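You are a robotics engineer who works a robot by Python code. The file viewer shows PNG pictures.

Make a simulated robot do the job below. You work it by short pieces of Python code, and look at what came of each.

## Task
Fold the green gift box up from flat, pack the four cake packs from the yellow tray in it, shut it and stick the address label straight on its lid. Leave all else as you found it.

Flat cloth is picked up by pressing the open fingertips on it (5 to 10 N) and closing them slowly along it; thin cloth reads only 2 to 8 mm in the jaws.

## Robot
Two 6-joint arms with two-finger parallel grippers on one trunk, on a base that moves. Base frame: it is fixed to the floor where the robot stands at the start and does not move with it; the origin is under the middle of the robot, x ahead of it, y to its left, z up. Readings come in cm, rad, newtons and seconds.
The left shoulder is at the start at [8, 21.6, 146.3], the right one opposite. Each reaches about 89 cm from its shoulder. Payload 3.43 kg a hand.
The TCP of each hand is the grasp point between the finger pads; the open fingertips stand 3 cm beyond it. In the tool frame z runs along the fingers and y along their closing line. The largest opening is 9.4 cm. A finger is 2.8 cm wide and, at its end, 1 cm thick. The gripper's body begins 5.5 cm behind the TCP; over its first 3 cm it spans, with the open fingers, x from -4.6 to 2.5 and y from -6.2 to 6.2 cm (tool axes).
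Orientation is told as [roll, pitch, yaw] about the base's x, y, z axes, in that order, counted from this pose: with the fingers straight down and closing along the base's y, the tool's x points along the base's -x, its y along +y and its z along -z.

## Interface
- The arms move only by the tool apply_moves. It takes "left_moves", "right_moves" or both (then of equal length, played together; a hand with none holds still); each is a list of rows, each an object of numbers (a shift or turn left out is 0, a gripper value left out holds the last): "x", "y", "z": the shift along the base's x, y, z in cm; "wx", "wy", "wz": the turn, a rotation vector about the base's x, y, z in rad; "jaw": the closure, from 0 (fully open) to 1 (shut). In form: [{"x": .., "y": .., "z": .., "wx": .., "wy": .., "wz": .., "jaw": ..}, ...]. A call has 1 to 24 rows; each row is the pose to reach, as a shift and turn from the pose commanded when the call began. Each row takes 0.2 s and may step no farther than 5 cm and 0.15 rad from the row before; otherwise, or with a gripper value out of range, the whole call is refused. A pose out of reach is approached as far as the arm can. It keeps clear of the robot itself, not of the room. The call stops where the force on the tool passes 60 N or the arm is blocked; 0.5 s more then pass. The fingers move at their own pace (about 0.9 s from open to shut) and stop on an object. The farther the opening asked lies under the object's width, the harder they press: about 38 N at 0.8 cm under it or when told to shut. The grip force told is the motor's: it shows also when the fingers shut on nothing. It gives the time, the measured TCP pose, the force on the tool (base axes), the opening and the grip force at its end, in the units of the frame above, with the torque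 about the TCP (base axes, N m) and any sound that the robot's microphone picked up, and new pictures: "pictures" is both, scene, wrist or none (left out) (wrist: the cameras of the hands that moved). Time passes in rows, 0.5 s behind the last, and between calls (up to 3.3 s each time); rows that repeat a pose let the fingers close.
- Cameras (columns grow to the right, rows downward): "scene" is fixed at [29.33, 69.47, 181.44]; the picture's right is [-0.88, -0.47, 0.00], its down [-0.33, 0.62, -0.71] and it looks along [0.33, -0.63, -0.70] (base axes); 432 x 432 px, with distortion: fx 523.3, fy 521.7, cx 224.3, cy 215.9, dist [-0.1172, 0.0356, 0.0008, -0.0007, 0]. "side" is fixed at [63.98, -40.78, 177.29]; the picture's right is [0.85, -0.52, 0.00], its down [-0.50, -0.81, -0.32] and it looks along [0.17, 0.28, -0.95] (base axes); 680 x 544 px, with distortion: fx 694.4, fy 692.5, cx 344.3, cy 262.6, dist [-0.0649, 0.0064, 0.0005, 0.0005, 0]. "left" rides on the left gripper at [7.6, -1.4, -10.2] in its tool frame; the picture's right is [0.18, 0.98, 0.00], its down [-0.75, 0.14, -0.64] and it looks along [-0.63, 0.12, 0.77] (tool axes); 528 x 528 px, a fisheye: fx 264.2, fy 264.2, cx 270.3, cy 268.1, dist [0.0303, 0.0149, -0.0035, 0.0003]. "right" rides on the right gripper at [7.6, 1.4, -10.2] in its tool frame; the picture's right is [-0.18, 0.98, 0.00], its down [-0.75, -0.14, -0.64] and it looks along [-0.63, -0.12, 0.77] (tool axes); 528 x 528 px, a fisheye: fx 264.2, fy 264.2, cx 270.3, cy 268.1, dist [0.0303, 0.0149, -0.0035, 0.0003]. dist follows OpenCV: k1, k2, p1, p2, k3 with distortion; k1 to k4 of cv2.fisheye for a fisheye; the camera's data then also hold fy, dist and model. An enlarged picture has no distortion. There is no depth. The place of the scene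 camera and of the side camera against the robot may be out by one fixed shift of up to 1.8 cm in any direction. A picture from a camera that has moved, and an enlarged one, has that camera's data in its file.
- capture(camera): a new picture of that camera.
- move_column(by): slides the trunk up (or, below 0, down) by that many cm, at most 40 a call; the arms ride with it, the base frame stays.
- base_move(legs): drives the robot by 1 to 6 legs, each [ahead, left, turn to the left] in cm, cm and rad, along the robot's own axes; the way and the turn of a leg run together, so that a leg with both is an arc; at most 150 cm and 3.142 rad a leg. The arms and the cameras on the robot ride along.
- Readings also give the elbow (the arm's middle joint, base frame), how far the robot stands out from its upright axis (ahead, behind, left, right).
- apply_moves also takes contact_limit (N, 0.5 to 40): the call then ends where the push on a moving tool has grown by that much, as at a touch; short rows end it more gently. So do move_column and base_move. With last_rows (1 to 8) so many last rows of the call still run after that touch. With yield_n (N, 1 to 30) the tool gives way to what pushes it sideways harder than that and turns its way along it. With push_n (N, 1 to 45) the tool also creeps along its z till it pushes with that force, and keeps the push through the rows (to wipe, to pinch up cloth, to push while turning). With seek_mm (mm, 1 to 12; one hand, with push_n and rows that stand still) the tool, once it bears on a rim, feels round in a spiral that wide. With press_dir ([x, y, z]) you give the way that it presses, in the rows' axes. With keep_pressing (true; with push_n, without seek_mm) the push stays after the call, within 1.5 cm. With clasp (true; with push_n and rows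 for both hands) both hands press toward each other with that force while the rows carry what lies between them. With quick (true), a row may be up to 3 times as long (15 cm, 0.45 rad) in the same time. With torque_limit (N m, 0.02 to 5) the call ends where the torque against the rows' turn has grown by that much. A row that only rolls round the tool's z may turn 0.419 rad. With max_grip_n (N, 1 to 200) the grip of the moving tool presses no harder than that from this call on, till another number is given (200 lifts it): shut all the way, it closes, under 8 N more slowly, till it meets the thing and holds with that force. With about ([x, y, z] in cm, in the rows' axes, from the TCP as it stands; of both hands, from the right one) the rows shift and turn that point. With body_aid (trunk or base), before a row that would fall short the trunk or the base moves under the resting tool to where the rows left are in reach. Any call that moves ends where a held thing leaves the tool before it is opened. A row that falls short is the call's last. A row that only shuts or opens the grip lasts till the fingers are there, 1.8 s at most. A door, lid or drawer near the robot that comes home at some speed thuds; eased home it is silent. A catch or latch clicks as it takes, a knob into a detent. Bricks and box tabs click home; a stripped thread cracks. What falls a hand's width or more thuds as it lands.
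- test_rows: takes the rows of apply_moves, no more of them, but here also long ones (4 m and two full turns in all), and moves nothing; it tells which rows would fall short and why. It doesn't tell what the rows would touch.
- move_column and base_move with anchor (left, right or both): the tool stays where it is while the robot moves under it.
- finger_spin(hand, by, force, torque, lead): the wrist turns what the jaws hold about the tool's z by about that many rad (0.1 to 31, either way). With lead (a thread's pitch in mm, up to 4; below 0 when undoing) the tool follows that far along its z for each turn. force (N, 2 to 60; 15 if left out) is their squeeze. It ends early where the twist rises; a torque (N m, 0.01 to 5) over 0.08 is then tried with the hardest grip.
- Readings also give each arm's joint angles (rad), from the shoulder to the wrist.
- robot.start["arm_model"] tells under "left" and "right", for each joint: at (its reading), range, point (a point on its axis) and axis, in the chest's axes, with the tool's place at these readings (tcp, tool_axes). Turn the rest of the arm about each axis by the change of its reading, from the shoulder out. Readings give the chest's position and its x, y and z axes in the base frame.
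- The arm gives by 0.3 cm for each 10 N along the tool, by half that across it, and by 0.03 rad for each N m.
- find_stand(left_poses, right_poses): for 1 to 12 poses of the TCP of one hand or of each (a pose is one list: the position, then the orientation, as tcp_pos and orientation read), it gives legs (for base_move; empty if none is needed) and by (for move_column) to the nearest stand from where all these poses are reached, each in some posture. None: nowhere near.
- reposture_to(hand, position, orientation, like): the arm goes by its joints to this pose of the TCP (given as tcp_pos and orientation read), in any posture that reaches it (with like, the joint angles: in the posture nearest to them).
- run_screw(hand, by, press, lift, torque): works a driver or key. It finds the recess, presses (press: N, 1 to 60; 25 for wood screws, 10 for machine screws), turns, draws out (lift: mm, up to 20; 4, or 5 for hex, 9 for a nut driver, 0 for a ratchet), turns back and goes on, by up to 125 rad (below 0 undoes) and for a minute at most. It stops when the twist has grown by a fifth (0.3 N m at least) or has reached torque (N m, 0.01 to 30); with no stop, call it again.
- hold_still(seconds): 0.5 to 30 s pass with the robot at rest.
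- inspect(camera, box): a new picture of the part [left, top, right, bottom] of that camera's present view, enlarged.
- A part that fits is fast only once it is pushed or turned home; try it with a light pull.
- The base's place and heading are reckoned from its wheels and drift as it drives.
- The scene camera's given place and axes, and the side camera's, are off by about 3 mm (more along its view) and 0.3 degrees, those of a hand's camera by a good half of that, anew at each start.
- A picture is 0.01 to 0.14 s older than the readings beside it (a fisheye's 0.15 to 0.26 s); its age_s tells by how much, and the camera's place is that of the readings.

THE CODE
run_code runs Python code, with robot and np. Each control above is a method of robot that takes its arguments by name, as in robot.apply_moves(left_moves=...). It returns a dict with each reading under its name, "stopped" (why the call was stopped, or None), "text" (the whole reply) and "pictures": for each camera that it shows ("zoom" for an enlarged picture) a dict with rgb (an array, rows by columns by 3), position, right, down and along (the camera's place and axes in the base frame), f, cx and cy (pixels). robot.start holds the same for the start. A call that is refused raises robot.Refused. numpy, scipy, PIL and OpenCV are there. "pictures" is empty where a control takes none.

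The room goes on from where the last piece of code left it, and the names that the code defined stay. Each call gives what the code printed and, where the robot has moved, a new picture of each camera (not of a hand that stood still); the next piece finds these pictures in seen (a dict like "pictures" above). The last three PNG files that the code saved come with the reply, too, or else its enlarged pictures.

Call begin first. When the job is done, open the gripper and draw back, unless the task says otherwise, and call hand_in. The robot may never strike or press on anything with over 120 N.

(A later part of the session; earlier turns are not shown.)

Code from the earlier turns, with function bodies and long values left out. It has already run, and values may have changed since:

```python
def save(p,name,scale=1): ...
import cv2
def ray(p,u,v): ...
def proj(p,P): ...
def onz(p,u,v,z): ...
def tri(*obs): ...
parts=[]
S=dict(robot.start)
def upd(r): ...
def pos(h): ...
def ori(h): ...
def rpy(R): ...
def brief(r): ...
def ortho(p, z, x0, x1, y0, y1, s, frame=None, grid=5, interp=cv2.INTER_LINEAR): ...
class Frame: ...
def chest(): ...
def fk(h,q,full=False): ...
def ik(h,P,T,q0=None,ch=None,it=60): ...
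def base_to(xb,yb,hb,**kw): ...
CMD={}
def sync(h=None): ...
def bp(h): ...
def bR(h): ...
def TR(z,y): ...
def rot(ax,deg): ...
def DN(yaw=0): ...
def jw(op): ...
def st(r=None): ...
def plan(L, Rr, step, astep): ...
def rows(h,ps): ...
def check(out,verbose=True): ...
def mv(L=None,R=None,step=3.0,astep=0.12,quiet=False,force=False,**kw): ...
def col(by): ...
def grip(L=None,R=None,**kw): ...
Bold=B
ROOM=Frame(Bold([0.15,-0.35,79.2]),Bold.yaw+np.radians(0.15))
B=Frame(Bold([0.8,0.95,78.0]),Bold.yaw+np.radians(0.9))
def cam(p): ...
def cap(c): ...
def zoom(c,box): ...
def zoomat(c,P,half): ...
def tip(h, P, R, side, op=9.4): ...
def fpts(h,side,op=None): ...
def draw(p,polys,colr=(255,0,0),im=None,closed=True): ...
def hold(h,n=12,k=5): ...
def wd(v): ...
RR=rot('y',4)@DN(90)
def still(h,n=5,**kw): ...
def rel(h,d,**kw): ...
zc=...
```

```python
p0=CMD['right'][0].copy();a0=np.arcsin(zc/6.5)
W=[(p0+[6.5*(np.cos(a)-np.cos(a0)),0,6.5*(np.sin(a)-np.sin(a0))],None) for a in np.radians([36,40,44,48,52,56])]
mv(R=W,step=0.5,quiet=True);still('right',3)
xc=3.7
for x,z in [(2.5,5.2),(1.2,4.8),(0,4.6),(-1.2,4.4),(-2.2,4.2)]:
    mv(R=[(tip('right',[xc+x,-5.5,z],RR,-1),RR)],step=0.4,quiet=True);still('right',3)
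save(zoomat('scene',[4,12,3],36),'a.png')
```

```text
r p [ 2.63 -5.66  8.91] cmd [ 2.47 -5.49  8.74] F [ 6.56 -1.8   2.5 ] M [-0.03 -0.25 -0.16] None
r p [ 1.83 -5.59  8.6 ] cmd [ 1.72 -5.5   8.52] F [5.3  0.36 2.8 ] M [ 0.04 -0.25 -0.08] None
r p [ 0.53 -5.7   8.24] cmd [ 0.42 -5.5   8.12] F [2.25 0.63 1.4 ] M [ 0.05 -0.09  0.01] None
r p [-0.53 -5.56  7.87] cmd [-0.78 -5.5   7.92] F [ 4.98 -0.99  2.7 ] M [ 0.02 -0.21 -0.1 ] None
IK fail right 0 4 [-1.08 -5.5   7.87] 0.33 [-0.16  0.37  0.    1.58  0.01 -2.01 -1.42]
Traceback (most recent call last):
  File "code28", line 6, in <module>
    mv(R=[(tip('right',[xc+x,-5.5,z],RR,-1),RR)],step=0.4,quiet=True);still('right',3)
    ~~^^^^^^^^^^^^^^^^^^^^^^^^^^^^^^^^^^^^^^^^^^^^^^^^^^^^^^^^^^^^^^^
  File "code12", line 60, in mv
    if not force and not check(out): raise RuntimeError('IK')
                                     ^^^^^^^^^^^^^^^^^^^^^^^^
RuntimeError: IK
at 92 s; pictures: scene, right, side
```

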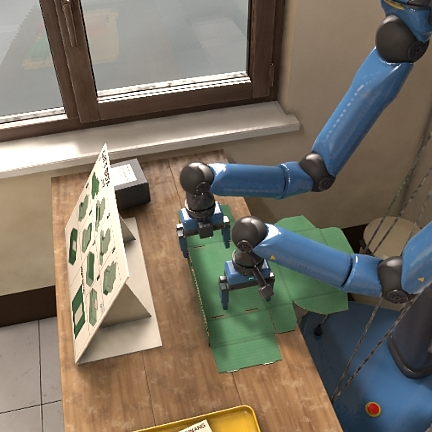

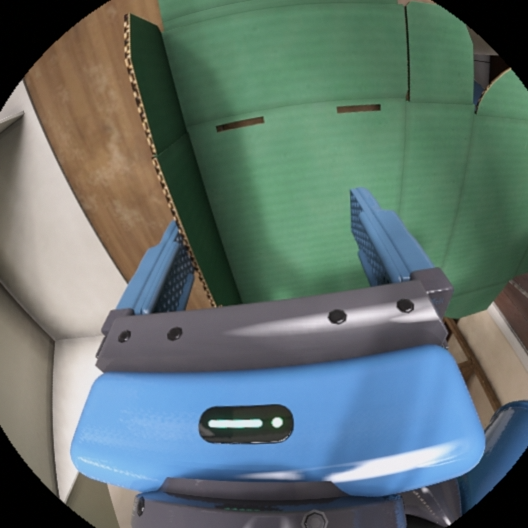

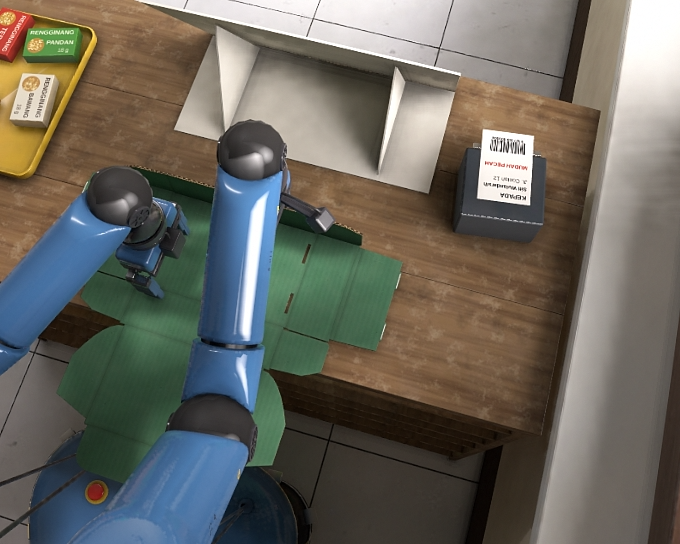

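```python
BX=dict(x=-3.9,y=0.55,yaw=0.,f=0,b=0,efl=0,efr=0,ebl=0,ebr=0,sl=0,sr=0,pl=0,pr=0,il=0,ir=0,lid=0,wl=0,wr=0,t=0)
def T4(R=np.eye(3),t=(0,0,0)):
    M=np.eye(4);M[:3,:3]=R;M[:3,3]=t;return M
def hinge(t,yaw,ang):  # child frame: x outward from the crease, y along it, z = inner normal
    return T4(rot('z',yaw),t)@T4(rot('y',-ang))
def boxframes(q):
    Fm={};Fm['base']=T4(rot('z',q['yaw']),(q['x'],q['y'],0.15+q.get('z',0)))
    Fm['f']=Fm['base']@hinge((7.65,0,0),0,q['f']);Fm['b']=Fm['base']@hinge((-7.65,0,0),180,q['b'])
    Fm['efl']=Fm['f']@hinge((0,11.5,0),90,q['efl']);Fm['efr']=Fm['f']@hinge((0,-11.5,0),-90,q['efr'])
    Fm['ebl']=Fm['b']@hinge((0,-11.5,0),-90,q['ebl']);Fm['ebr']=Fm['b']@hinge((0,11.5,0),90,q['ebr'])
    for s,k in((1,'l'),(-1,'r')):
        Fm['s'+k]=Fm['base']@hinge((0,s*11.8,0),90*s,q['s'+k])
        Fm['p'+k]=Fm['s'+k]@hinge((6.5,0,0),0,q['p'+k]);Fm['i'+k]=Fm['p'+k]@hinge((0.65,0,0),0,q['i'+k])
    Fm['lid']=Fm['b']@hinge((6.5,0,0),0,q['lid'])
    Fm['wl']=Fm['lid']@hinge((0,-10.7,0),-90,q['wl']);Fm['wr']=Fm['lid']@hinge((0,10.7,0),90,q['wr'])
    Fm['t']=Fm['lid']@hinge((14.9,0,0),0,q['t'])
    return Fm
ear=np.array([(0,0.35),(6.9,0.35),(7.2,0.7),(7.2,4.8),(4.8,5.95),(0,6.3)])
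wing=np.array([(0,0.3),(1,0.5),(2.6,1.7),(4.2,3.8),(5.6,6.6),(5.6,12.2),(0,14.3)])
PO={'base':[(7.65,11.8),(7.65,-11.8),(-7.65,-11.8),(-7.65,11.8)],'f':[(0,11.5),(6.5,11.5),(6.5,-11.5),(0,-11.5)],
 'efl':ear*[1,-1],'efr':ear,'ebl':ear,'ebr':ear*[1,-1],'lid':[(0,10.7),(14.9,10.7),(14.9,-10.7),(0,-10.7)],'wl':wing,'wr':wing*[1,-1],
 't':[(0,10.3),(4.2,10.3),(5.4,9.8),(5.9,8.6),(5.9,-8.6),(5.4,-9.8),(4.2,-10.3),(0,-10.3)]}
PO['b']=PO['f']
for k in 'lr':
    PO['s'+k]=[(0,7.8),(6.5,7.8),(6.5,-7.8),(0,-7.8)];PO['p'+k]=[(0,7.35),(.65,7.35),(.65,-7.35),(0,-7.35)];PO['i'+k]=[(0,7.35),(6.3,7.05),(6.3,-7.05),(0,-7.35)]
def pt(q,k,u,v,w=0): return (boxframes(q)[k]@np.array([u,v,w,1.]))[:3]
def polys(q):
    Fm=boxframes(q);o=[]
    for k,P in PO.items():
        P=np.array(P,float);o.append((np.c_[P,np.zeros(len(P)),np.ones(len(P))]@Fm[k].T)[:,:3])
    for sy in(1,-1):
        for sx in(1,-1):
            P=np.array([(2.5*sx,10.93*sy,.15,1),(5.6*sx,10.93*sy,.15,1),(5.6*sx,11.37*sy,.15,1),(2.5*sx,11.37*sy,.15,1)]);o.append((P@Fm['base'].T)[:,:3])
    return o
def over(p,name,q=None,scale=1):
    if scale!=1:
        p=dict(p);p['rgb']=cv2.resize(p['rgb'],None,fx=scale,fy=scale,interpolation=cv2.INTER_CUBIC)
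        p['f']*=scale;p['cx']=(p['cx']+.5)*scale-.5;p['cy']=(p['cy']+.5)*scale-.5
        if 'fy' in p:p['fy']*=scale
    save(draw(p,polys(BX if q is None else q),(255,40,40)),name)
R2=rot('y',-3)@DN(90)
mv(R=[(tip('right',[xc,-5.5,4.5],R2,-1),R2),(tip('right',[xc-1.2,-5.5,4.3],R2,-1),R2),(tip('right',[xc-2.2,-5.5,4.1],R2,-1),R2)],step=0.4,quiet=True);still('right',3)
BX['f']=120
over(zoomat('scene',[0,8,3],60),'a.png',scale=1.5)
mv(R=[(tip('right',[xc+4,-5.5,4.1],R2,-1),R2)],step=0.7,quiet=True);still('right',3)
BX['f']=90
over(zoomat('scene',[0,8,3],60),'b.png',scale=1.5)
over(cap('right'),'c.png',scale=1.7)
```

```text
r p [-3.24 -5.64  6.88] cmd [-3.35 -5.5   6.85] F [ 5.18 -0.49  0.8 ] M [ 0.02 -0.17 -0.04] None
r p [ 2.69 -5.67  7.04] cmd [ 2.85 -5.5   6.85] F [ 0.07 -0.07 -0.3 ] M [ 0.   -0.03 -0.01] None
at 97 s; pictures: scene, right, side, a.png, b.png, c.png
```

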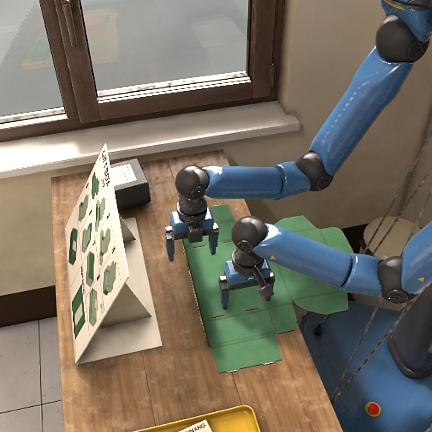

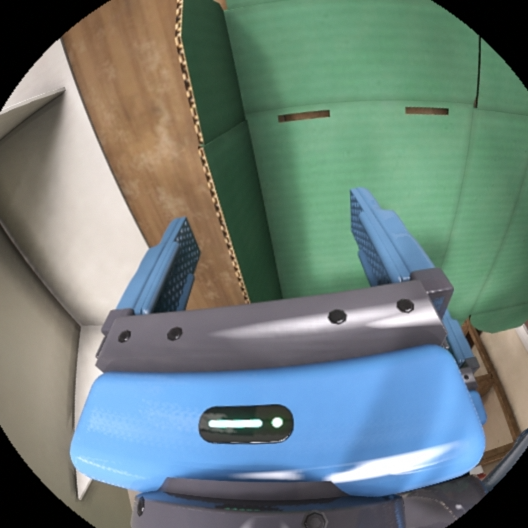

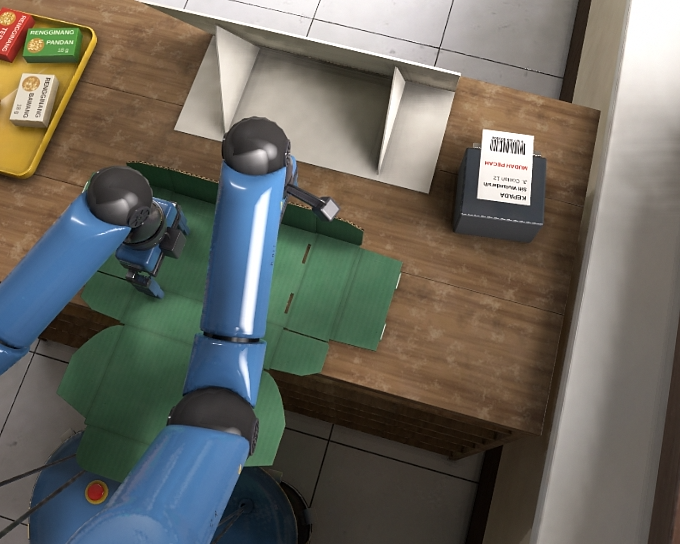

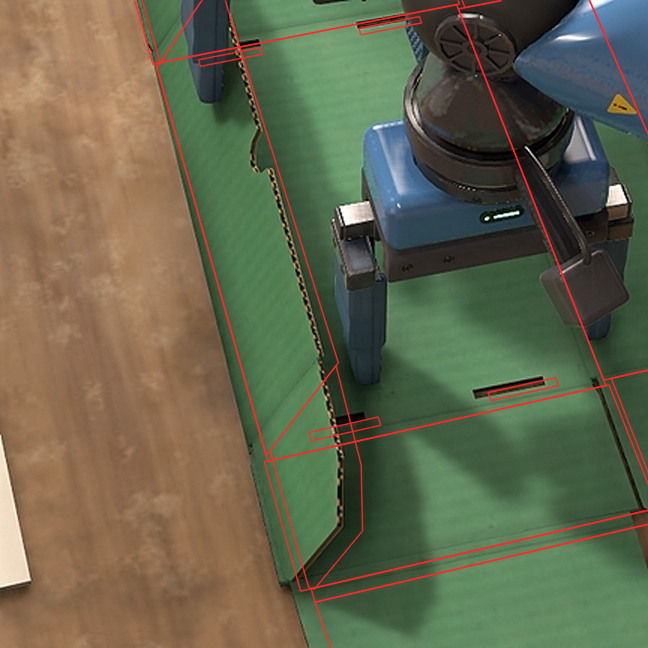

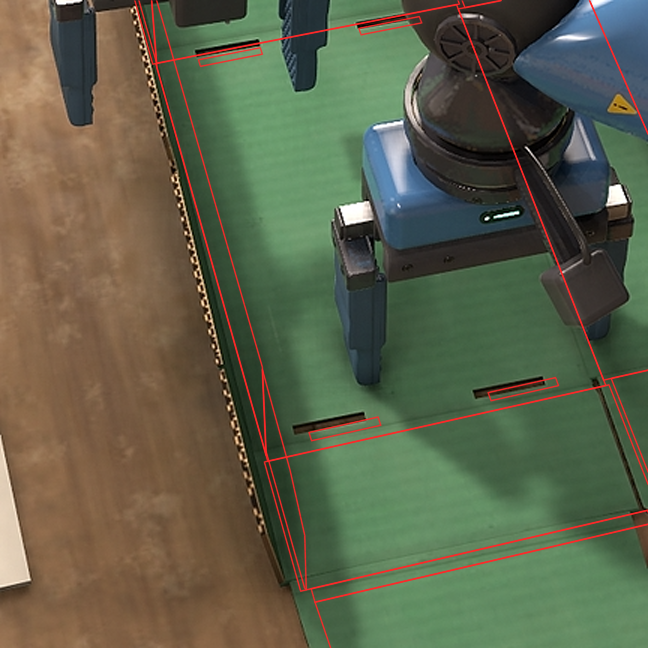

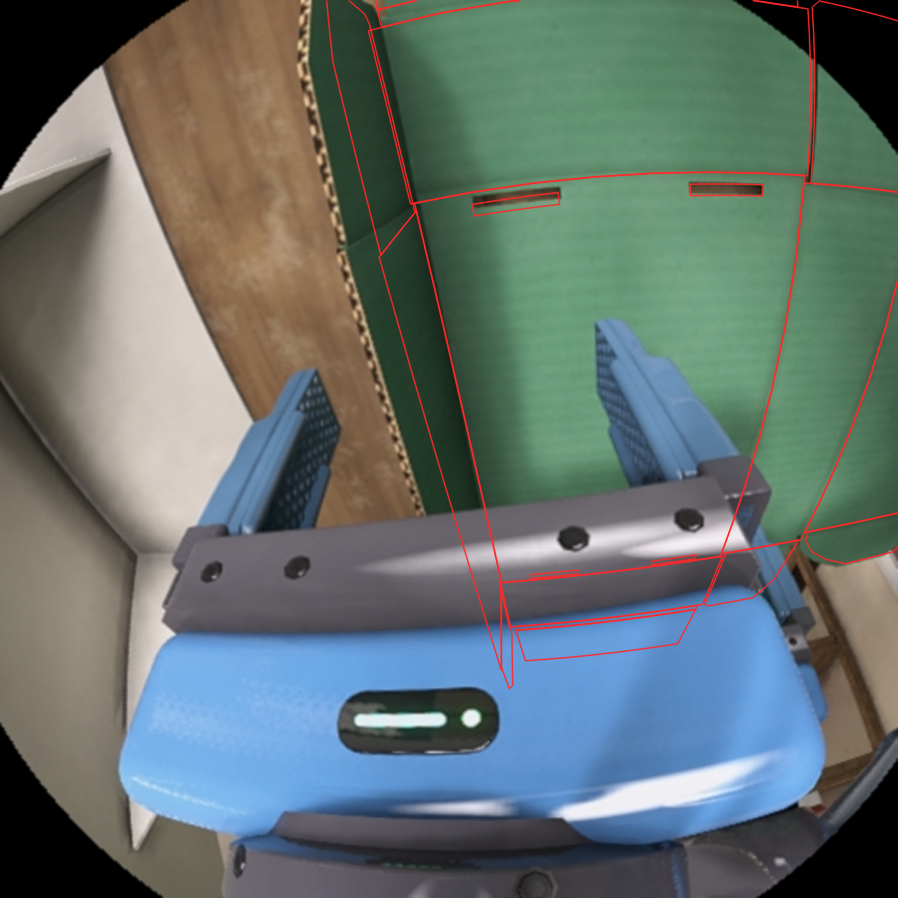

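```python
from scipy.optimize import least_squares
def fit(obs,free,q=None,store=True):
    # obs: (picture, panel, (u,v,w) or ((u,v,w),(u,v,w)) line, pixel)
    q=dict(BX if q is None else q)
    def res(x):
        qq=dict(q);qq.update(zip(free,x));Fm=boxframes(qq);e=[]
        for p,k,m,px in obs:
            o,d=ray(p,*px);m=np.array(m,float)
            if m.ndim==1:
                P=(Fm[k]@np.r_[m,1])[:3];e+=list(np.cross(P-o,d))
            else:
                A=(Fm[k]@np.r_[m[0],1])[:3];Bb=(Fm[k]@np.r_[m[1],1])[:3];n=np.cross(Bb-A,d);e.append((A-o)@n/np.linalg.norm(n))
        return np.array(e)
    s=least_squares(res,[q.get(k,0) for k in free]);q.update(zip(free,map(float,s.x)))
    print({k:round(q[k],2) for k in free},'rms',round(float(np.sqrt((s.fun**2).mean())),3))
    if store:BX.update(q)
    return q
SL={'fl':(4.05,11.15,.15),'bl':(-4.05,11.15,.15),'fr':(4.05,-11.15,.15),'br':(-4.05,-11.15,.15)}
TOP=((6.5,-11,0),(6.5,11,0))
pr=cap('right');pl=cap('left')
fit([(pr,'base',SL['fr'],(304,116.5)),(pr,'base',SL['br'],(427,110.5)),(pl,'base',SL['bl'],(266,173)),(pl,'base',SL['fl'],(404,205)),
     (pr,'f',(6.5,-11.5,0),(201.5,147)),(pr,'f',TOP,(246,300))],['x','y','yaw','f'])
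ROOMS={'side':ROOM,'scene':Frame(Bold([0.5,-0.8,79.2]),Bold.yaw+np.radians(0.15))}
def cam(p):
    F=B
    if np.linalg.norm(np.array(p['position'])-[29.33,69.47,181.44])<.1:F=ROOMS['scene']
    if np.linalg.norm(np.array(p['position'])-[63.98,-40.78,177.29])<.1:F=ROOMS['side']
    q=dict(p);q['position']=F.inv(p['position'])
    for k in('right','down','along'):q[k]=F.R.T@np.array(p[k])
    return q
over(zoomat('scene',[0,3,3],80),'a.png',scale=2)
over(zoomat('side',[-5,0,3],220),'b.png',scale=1.5)
over(pl,'c.png',scale=1.7)
```

```text
{'x': -3.75, 'y': 0.47, 'yaw': -1.12, 'f': 81.01} rms 0.071
at 97 s; pictures: a.png, b.png, c.png
```

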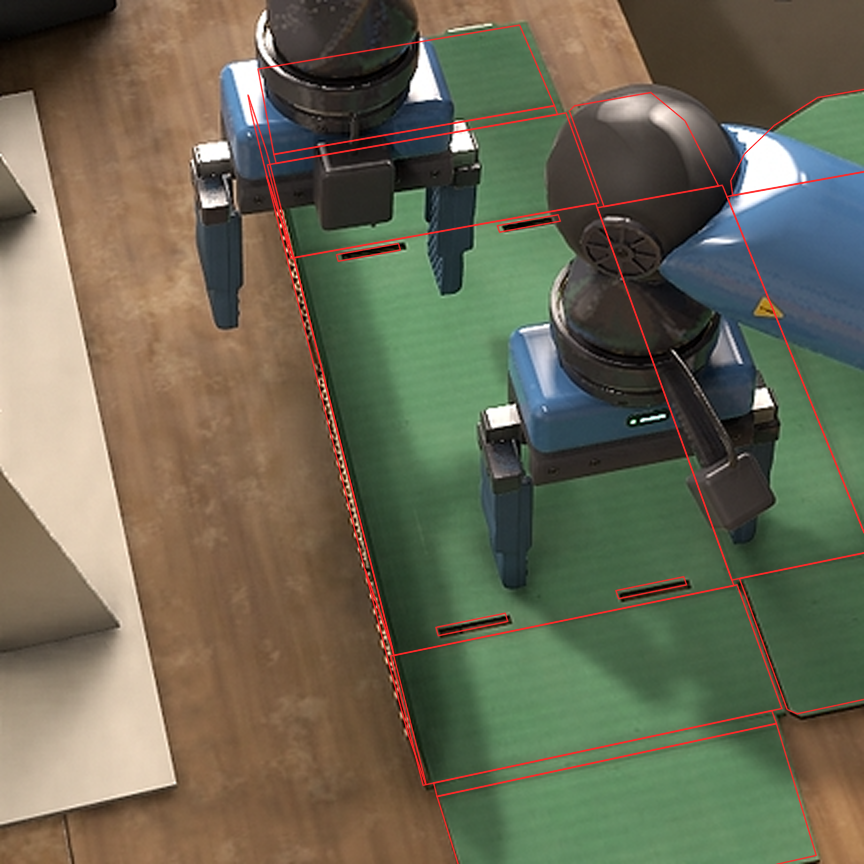

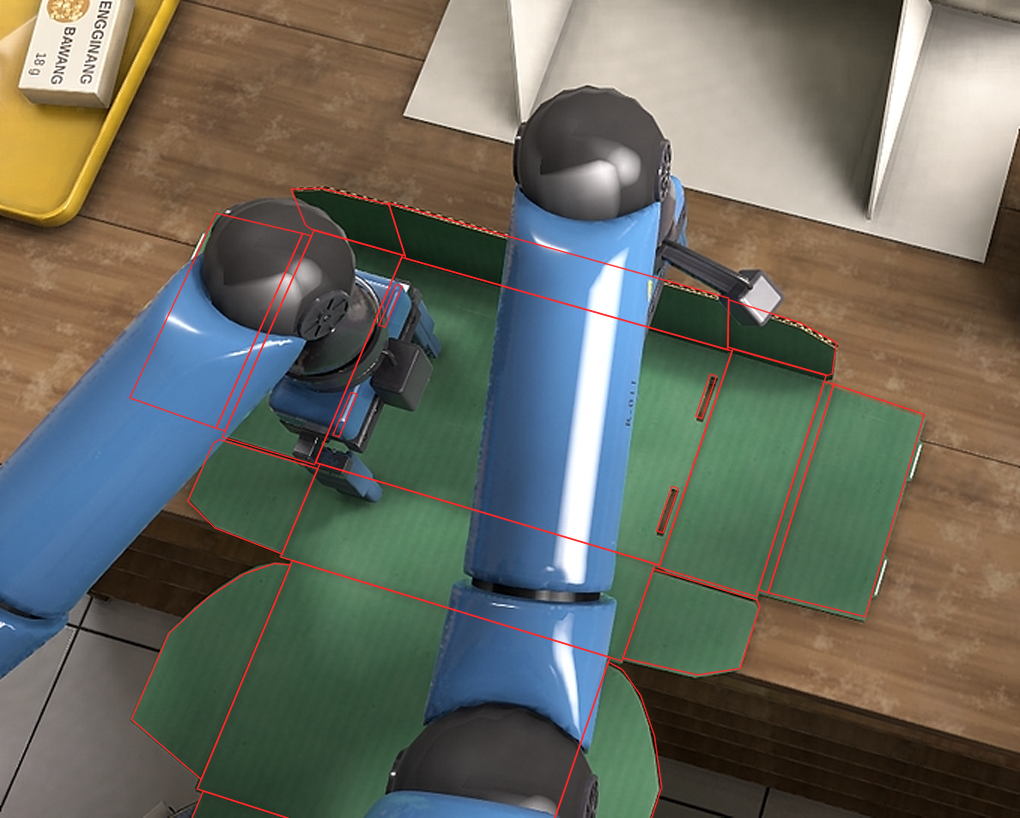

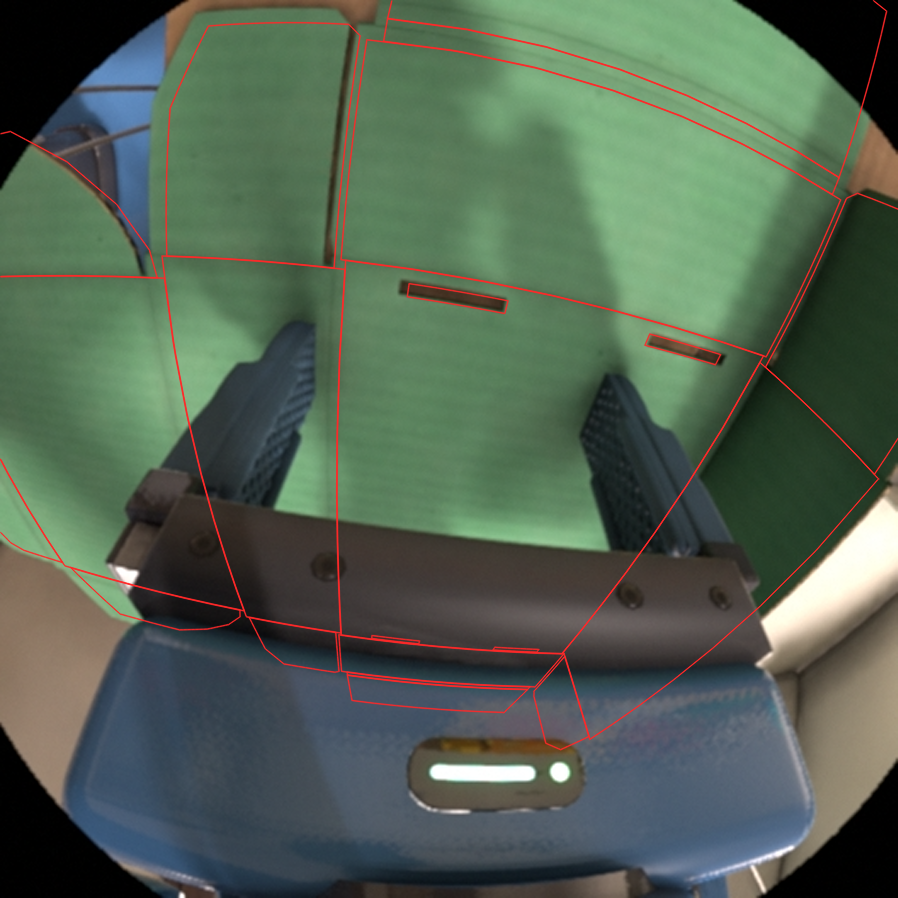

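```python
def press(h,P,R,n=25,op=None,z0=1.0):
    # fingertips down onto P (tip centre), then a lasting press
    K='L' if h=='left' else 'R'
    tcp=lambda z:np.array([P[0],P[1],z])-3*R[:,2]
    mv(**{K:[(tcp(z0),R,op)]},quiet=True)
    r=mv(**{K:[(None,None)]*8},quiet=True,push_n=n,keep_pressing=True,press_dir=wd([0,0,-1]))
    print('press',h,bp(h),B.R.T@np.array(S[h+'_contact_force']),r['stopped'])
def unpress(h,dz=1.5):
    sync(h);rel(h,[0,0,dz],step=0.5)
unpress('left',1.2)
mv(L=[([-6.8,9,4.2],DN(-90),5.5),(None,None),(None,None)],quiet=True)
press('left',[-6.8,9],DN(-90),25)
def wallpt(q,k,ang,rho,v,off=-0.15):
    qq=dict(q);qq[k]=ang;return pt(qq,k,rho,v,off)
R2=rot('y',-4)@DN(90)
for a in [88,98,108,118,130]:
    mv(R=[(tip('right',wallpt(BX,'f',a,4.8,-6),R2,-1),R2)],step=0.5,quiet=True);print(a,end=' ');still('right',8)
for i in range(2):
    r=upd(robot.hold_still(seconds=5));print(B.R.T@np.array(S['right_contact_force']))
over(zoomat('scene',[0,8,3],60),'a.png',dict(BX,f=130),scale=1.5)
for a in [120,108,96]:
    mv(R=[(tip('right',wallpt(BX,'f',a,4.8,-6),R2,-1),R2)],step=0.5,quiet=True);print(a,end=' ');still('right',8)
mv(R=[(tip('right',wallpt(BX,'f',65,4.8,-6),R2,-1),R2)],step=0.5,quiet=True)
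over(zoomat('scene',[0,8,3],60),'b.png',dict(BX,f=90),scale=1.5)
over(cap('right'),'c.png',dict(BX,f=90),scale=1.7)
```

```text
press left [-6.79  9.05  3.29] [-2.7   2.97 23.8 ] None
88 r p [-0.91 -5.64  7.66] cmd [-0.8  -5.69  7.61] F [ 0.31 -1.12 -0.7 ] M [-0.04 -0.02 -0.05] None
98 r p [-1.7  -5.84  7.69] cmd [-1.64 -5.67  7.59] F [ 1.62  0.26 -0.1 ] M [ 0.   -0.04 -0.06] None
108 r p [-2.43 -5.84  7.59] cmd [-2.46 -5.66  7.43] F [ 3.63 -0.68  1.3 ] M [-0.01 -0.06 -0.03] None
118 r p [-3.22 -5.79  7.21] cmd [-3.24 -5.64  7.12] F [ 4.1  -0.03  1.4 ] M [ 0.04 -0.18  0.  ] None
130 r p [-4.01 -5.58  6.81] cmd [-4.09 -5.62  6.59] F [ 3.65 -1.38  2.  ] M [ 0.03 -0.17 -0.06] None
[ 2.79 -0.98  1.5 ]
[ 3.7 -0.6  2.2]
120 r p [-3.53 -5.68  7.1 ] cmd [-3.39 -5.64  7.05] F [ 2.37 -1.28  0.1 ] M [ 0.04 -0.09  0.01] None
108 r p [-2.49 -5.66  7.65] cmd [-2.46 -5.66  7.43] F [ 1.29 -0.53 -0.2 ] M [ 0.02 -0.06  0.01] None
96 r p [-1.61 -5.79  7.84] cmd [-1.47 -5.67  7.6 ] F [ 0.42  0.15 -0.7 ] M [-0.    0.01  0.05] None
at 135 s; pictures: scene, right, left, side, a.png, b.png, c.png
```

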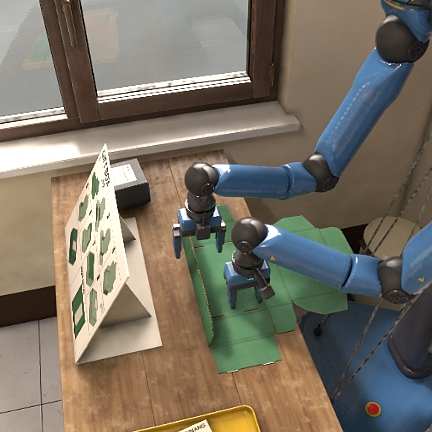

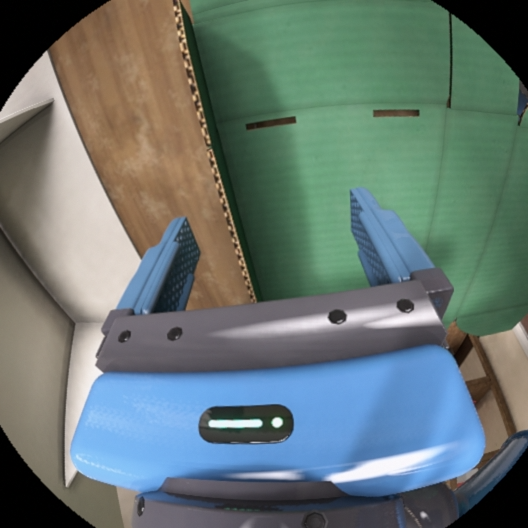

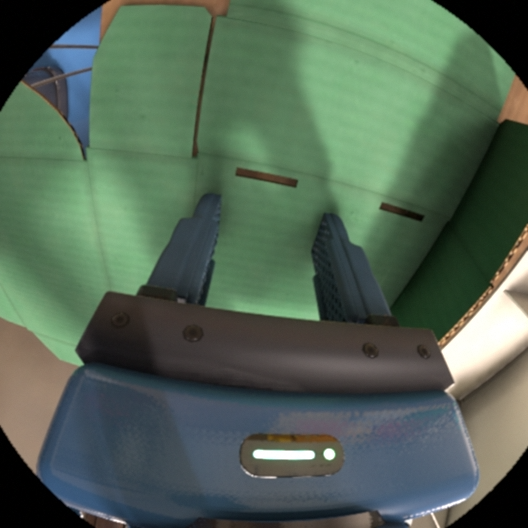

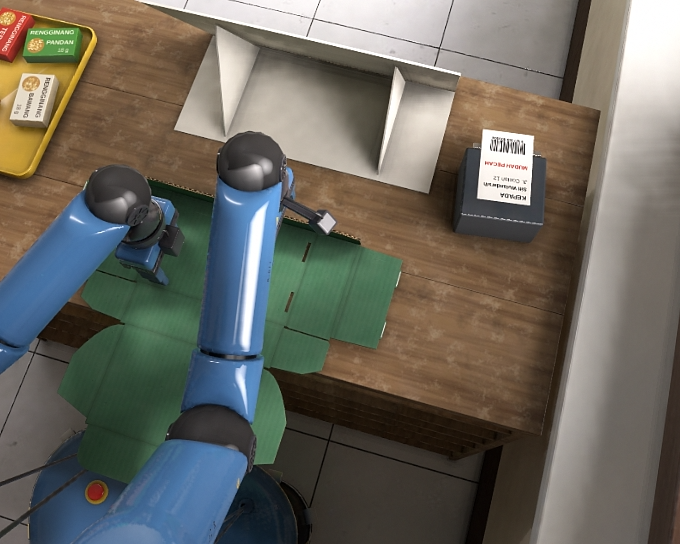

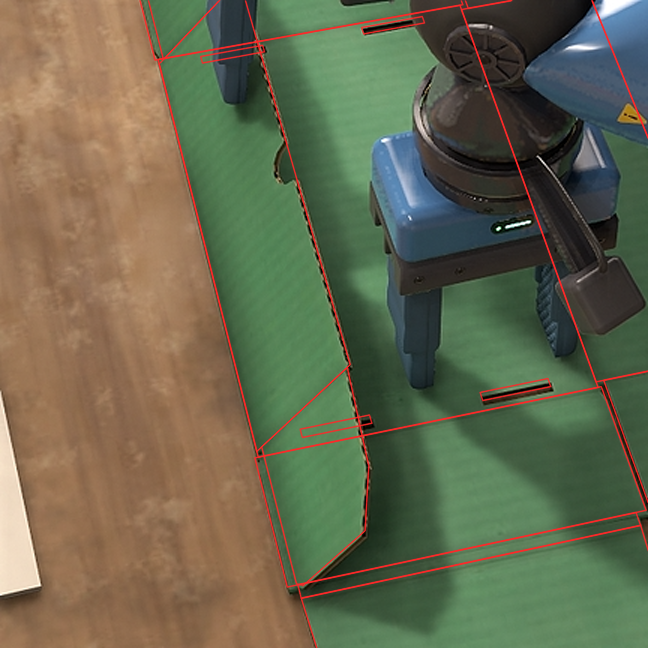

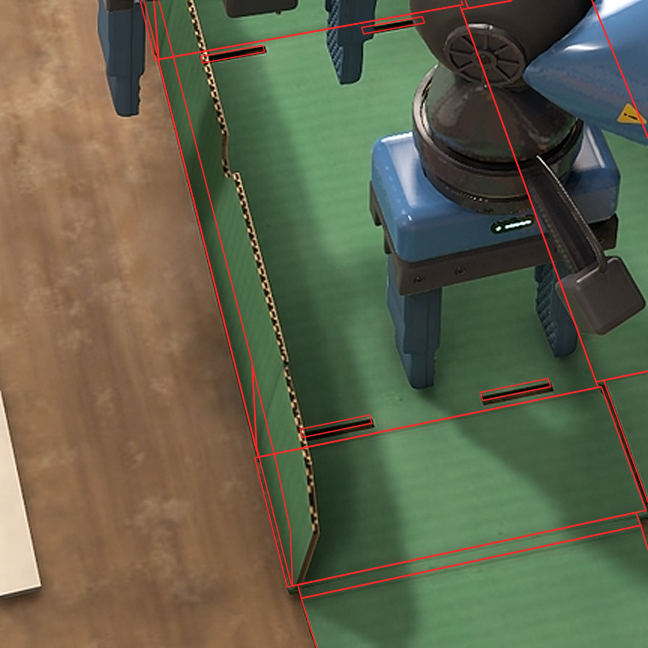

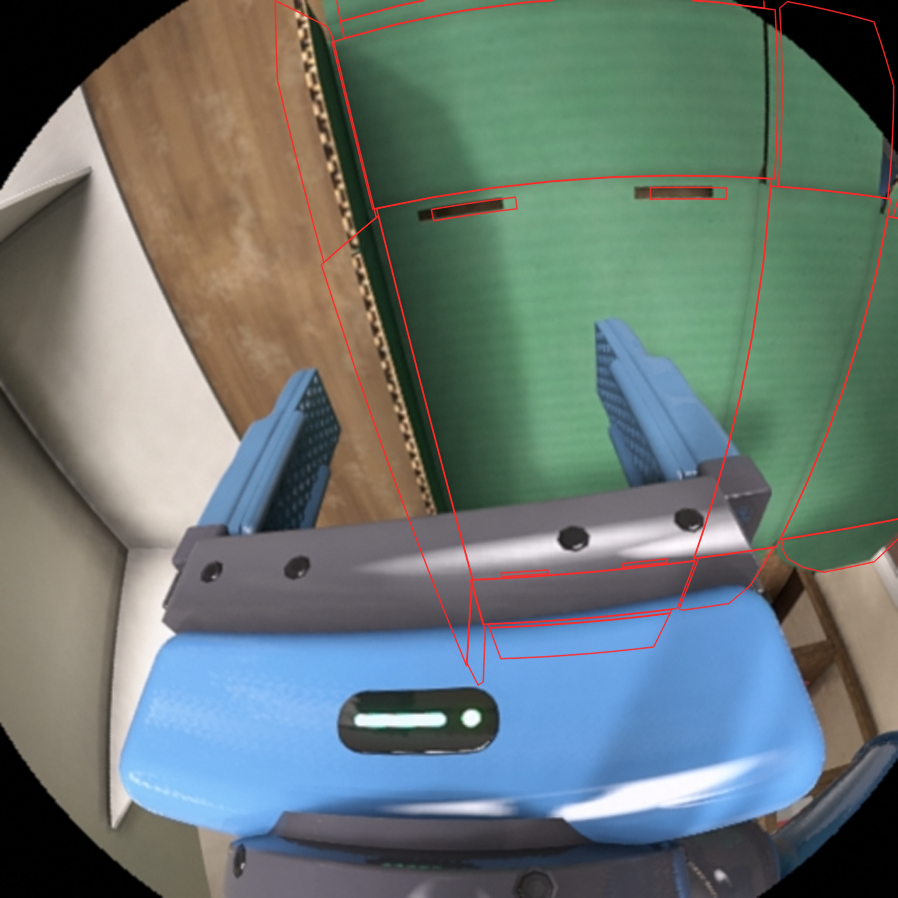

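```python
def wait(s): return upd(robot.hold_still(seconds=s))
wait(1);pr=cap('right');over(pr,'a.png',dict(BX,f=100),scale=1.7)
wait(25);pr2=cap('right');over(pr2,'b.png',dict(BX,f=100),scale=1.7)
```

```text
at 161 s; pictures: scene, side, a.png, b.png
```

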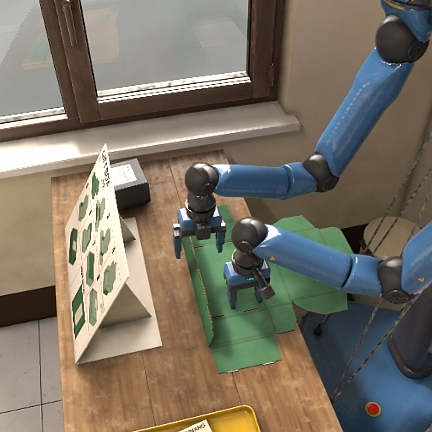

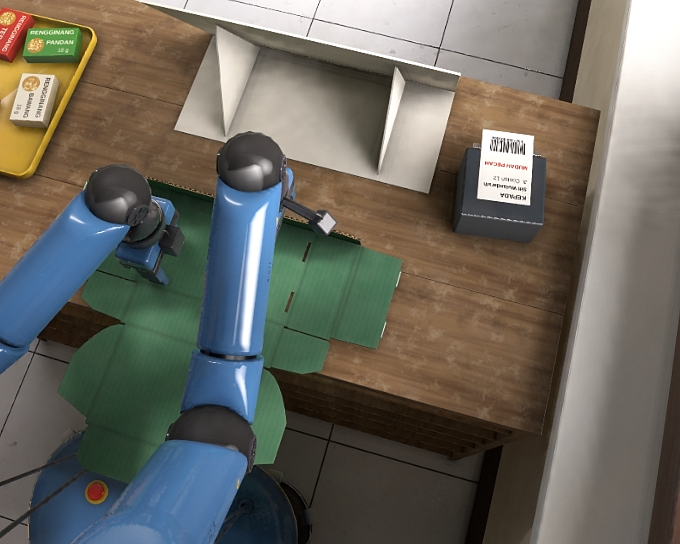

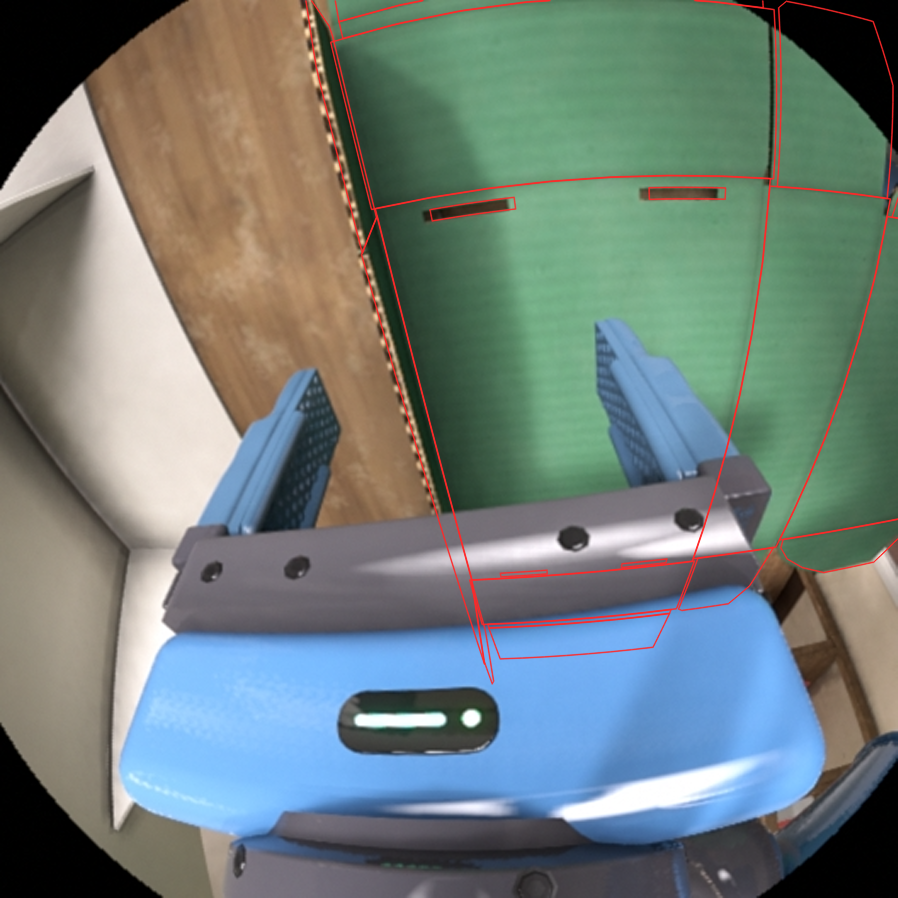

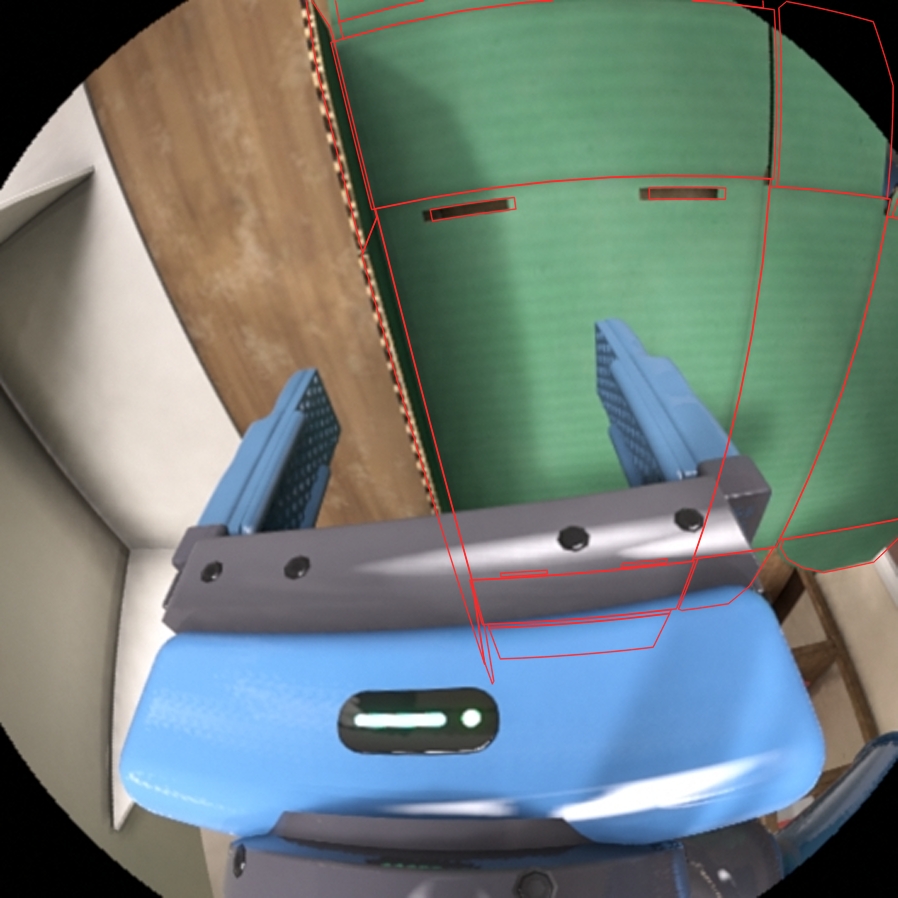

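```python
sc,sd=cap('scene'),cap('side')
print('card top',tri((sc,106,143),(sd,459,73)),'support',tri((sc,136,239),(sd,381,173)))
def fitf(pxs,p,key='f'):
    return fit([(p,key,TOP,px) for px in pxs],[key])
R2=DN(90)
mv(R=[(tip('right',wallpt(BX,'f',a,5.0,-6,0.15),R2,1),R2) for a in [110,95,85,75,68]]+[(None,None)]*3,step=0.8)
mv(R=[(tip('right',wallpt(BX,'f',125,5.0,-6,0.15),R2,1),R2)]+[(None,None)]*4,step=0.8,quiet=True)
pr=cap('right');over(pr,'a.png',dict(BX,f=90),scale=1.7)
over(zoomat('scene',[0,8,3],60),'b.png',dict(BX,f=90),scale=1.5)
```

```text
card top (array([ 18.38, -25.95,  26.71]), [0.04, 0.04]) support (array([ 15.56, -18.13,   0.13]), [0.31, 0.31])
t=164.9 stop=None
 l p=[-6.77  9.01  3.29] z=[ 0.  0. -1.] y=[1.   0.02 0.  ] F=[-0.69  1.75 24.9 ] M=[ 0.09  0.24 -0.04] op=5.47 g=0.2
 r p=[10.2  -5.91  7.99] z=[-0.01  0.   -1.  ] y=[-1.    0.    0.01] F=[-1.73 -1.53  1.8 ] M=[-0.02  0.17  0.05] op=9.4 g=0.1
at 167 s; pictures: scene, right, side, a.png, b.png
```

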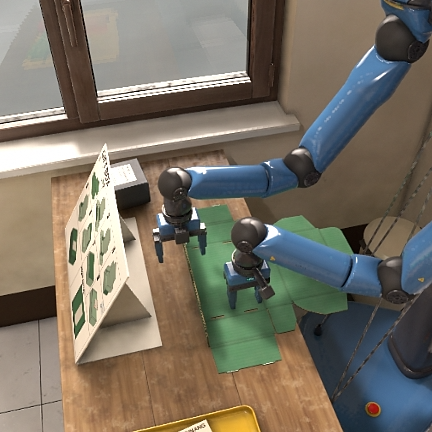

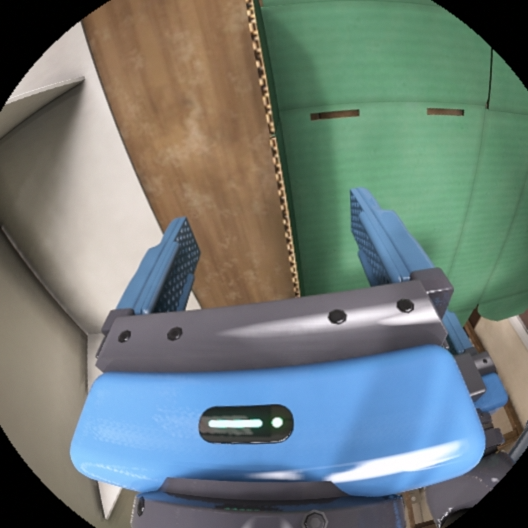

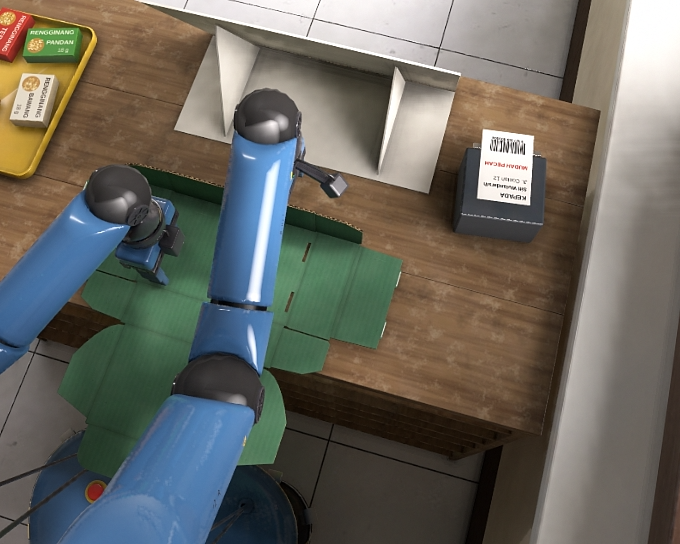

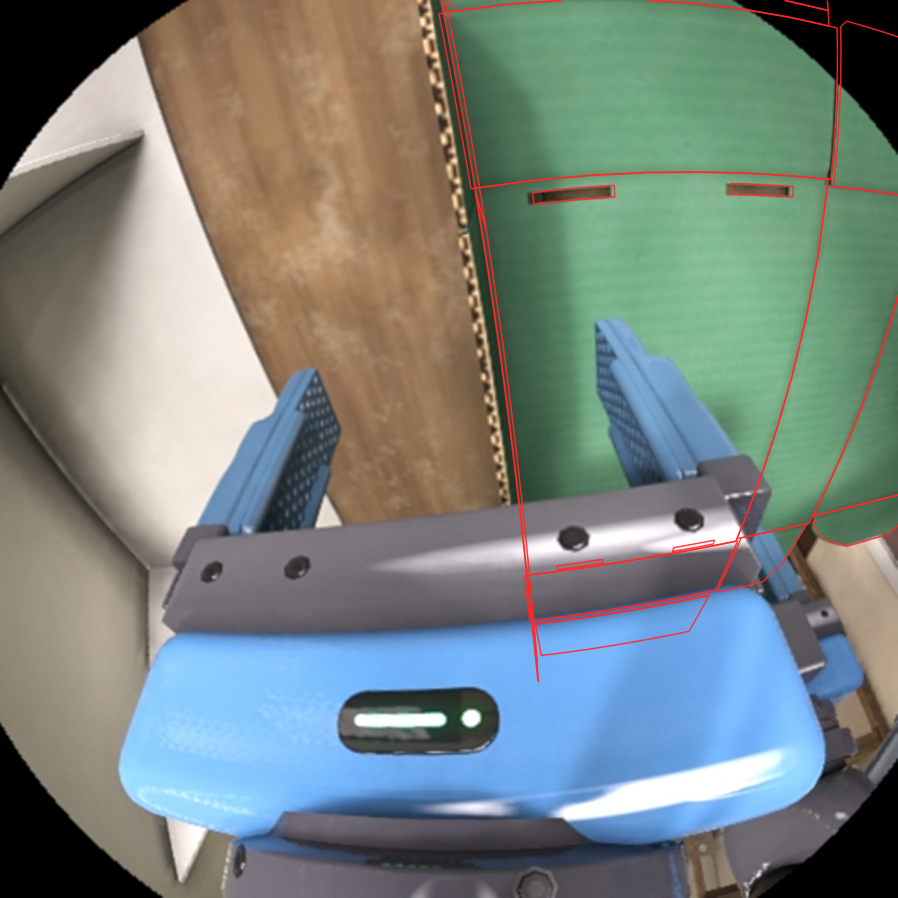

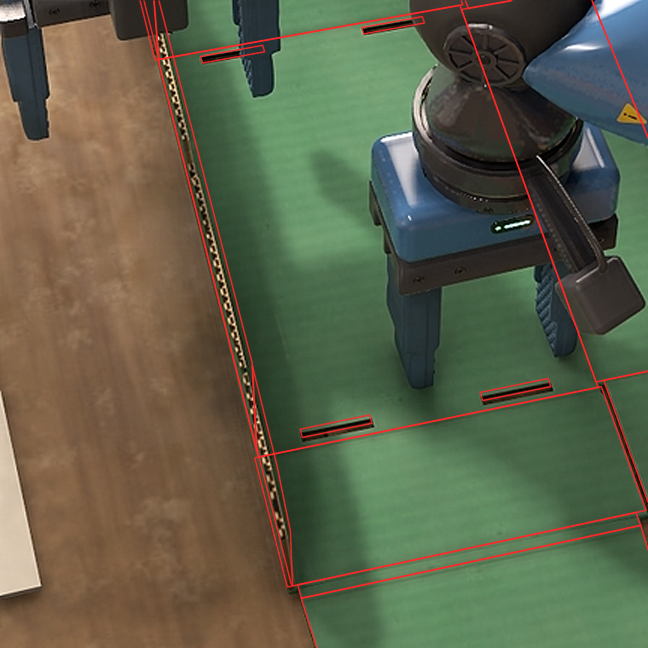

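```python
BX['f']=86.5
from matplotlib.path import Path as MP
def samp(P,d=0.8):
    P=np.array(P,float);lo,hi=P.min(0),P.max(0)
    g=np.stack(np.meshgrid(np.arange(lo[0],hi[0],1.5),np.arange(lo[1],hi[1],1.5)),-1).reshape(-1,2);g=g[MP(P).contains_points(g)]
    e=np.concatenate([np.linspace(P[i],P[(i+1)%len(P)],int(np.linalg.norm(P[i]-P[(i+1)%len(P)])/d)+2) for i in range(len(P))])
    g=np.r_[g,e];return np.c_[g,np.zeros(len(g)),np.ones(len(g))]
SP={k:samp(P) for k,P in PO.items()}
def grid3(a,b,c,d=1.5):
    a,b,c=map(np.array,(a,b,c));return np.array([a+(b-a)*s+(c-a)*t for s in np.linspace(0,1,int(np.linalg.norm(b-a)/d)+2) for t in np.linspace(0,1,int(np.linalg.norm(c-a)/d)+2)])
STAT={'table':np.r_[grid3((-16.8,-49,0),(-16.8,60,0),(36,-49,0)),grid3((-16.8,-49,0),(-16.8,60,0),(-16.8,-49,-20))],
 'card':np.r_[grid3((18.2,-26,26.7),(18.2,16,26.7),(33.5,-26,0)),grid3((15.6,-17.6,0),(20,-17.6,23),(17,-17.6,0)),grid3((15.6,7.6,0),(20,7.6,23),(17,7.6,0))],
 'disp':np.r_[grid3((9.5,-42,8),(9.5,-30,8),(22,-42,8)),grid3((9.5,-42,0),(9.5,-30,0),(9.5,-42,8)),grid3((9.5,-30,0),(22,-30,0),(9.5,-30,8))],
 'tray':grid3((0,34.5,4.5),(0,54,4.5),(29,34.5,4.5)),
 'wall':grid3((-60,-50,-10),(30,-50,-10),(-60,-50,10),3)}
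def dseg(P,a,b):
    t=np.clip((P-a)@(b-a)/((b-a)@(b-a)),0,1);return np.linalg.norm(P-a-t[:,None]*(b-a),axis=1)
def dbox(Q,lo,hi):
    d=np.maximum(np.array(lo)-Q,Q-np.array(hi));return np.linalg.norm(np.maximum(d,0),axis=1)+np.minimum(d.max(1),0)
def parts(h,p,R,op,q0=None,dz=0):
    c,C=chest();q,e,pts=ik(h,B(p),B.R@R,q0,(c+[0,0,dz],C),it=150);J=B.inv(pts);sy=-1.4 if h=='left' else 1.4;w=max(5.3,op/2+1.6)
    def f(P):
        Q=(P-p)@R;Qa=Q*1;Qa[:,1]=abs(Qa[:,1])
        return {'upper':dseg(P,J[1],J[3])-6.5,'fore':dseg(P,J[3],J[5])-4.8,'wrist':dseg(P,J[5],p-R[:,2]*13)-4.4,
         'body':np.minimum(dbox(Q,(-2.6,-w,-10.5),(2.6,w,-5.4)),dbox(Q,(-4.7,-2,-10),(0,2,-5.4))),
         'cam':np.minimum(np.linalg.norm(Q-[8.3,sy,-11],axis=1)-2.4,dseg(Q,np.array([3,0,-14.]),np.array([8,sy,-11.5]))-1),
         'fing':np.minimum(dbox(Qa,(-1.4,op/2,-5.5),(1.4,op/2+1,3)),dbox(Qa,(-1.4,op/2,-5.5),(1.4,op/2+1.7,1)))}
    return q,e,J,f
def clear(h,p,R,op=9.4,bx=None,q0=None,dz=0,lim=1.5,tag=''):
    p=np.array(p,float);q,e,J,f=parts(h,p,R,op,q0,dz);bx=BX if bx is None else bx
    Fm=boxframes(bx);obs={k:(SP[k]@Fm[k].T)[:,:3] for k in SP};obs.update(STAT);out=[]
    for k,P in obs.items():
        for n,d in f(P).items():
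            if d.min()<(lim if n!='fing' else 0.3): out.append(f'{n}-{k}:{d.min():.1f}')
    print(tag,h[0],'err %.1f'%e,q[[0,1,3,4,5,6]],' '.join(out));return q
RH=rot('x',-35)@DN(-90);print(RH)
pH=np.array([-3.5,8,1.0])-3*RH[:,2]
def fork(a,rho=13,v=13.0,gap=1.2):
    Fm=boxframes(dict(BX,b=a))['b']
    return (Fm@[rho,v,gap/2-0.15,1])[:3],TR(-Fm[:3,1],Fm[:3,2])
for dz in(0,6):
  q=None
  for a in [0,20,40,60,80,95,110,125]:
    p,R=fork(a);q=clear('right',p,R,1.2,dict(BX,b=a),q0=q if q is not None else [0.7,0,0,1,1.5,-1.5,0],dz=dz,tag=a)
    if a<100: clear('left',pH,RH,7,dict(BX,b=a),dz=dz,tag='   ')
```

```text
Traceback (most recent call last):
  File "code34", line 2, in <module>
    from matplotlib.path import Path as MP
ModuleNotFoundError: No module named 'matplotlib'
at 167 s; pictures: none, as the robot has not moved
```

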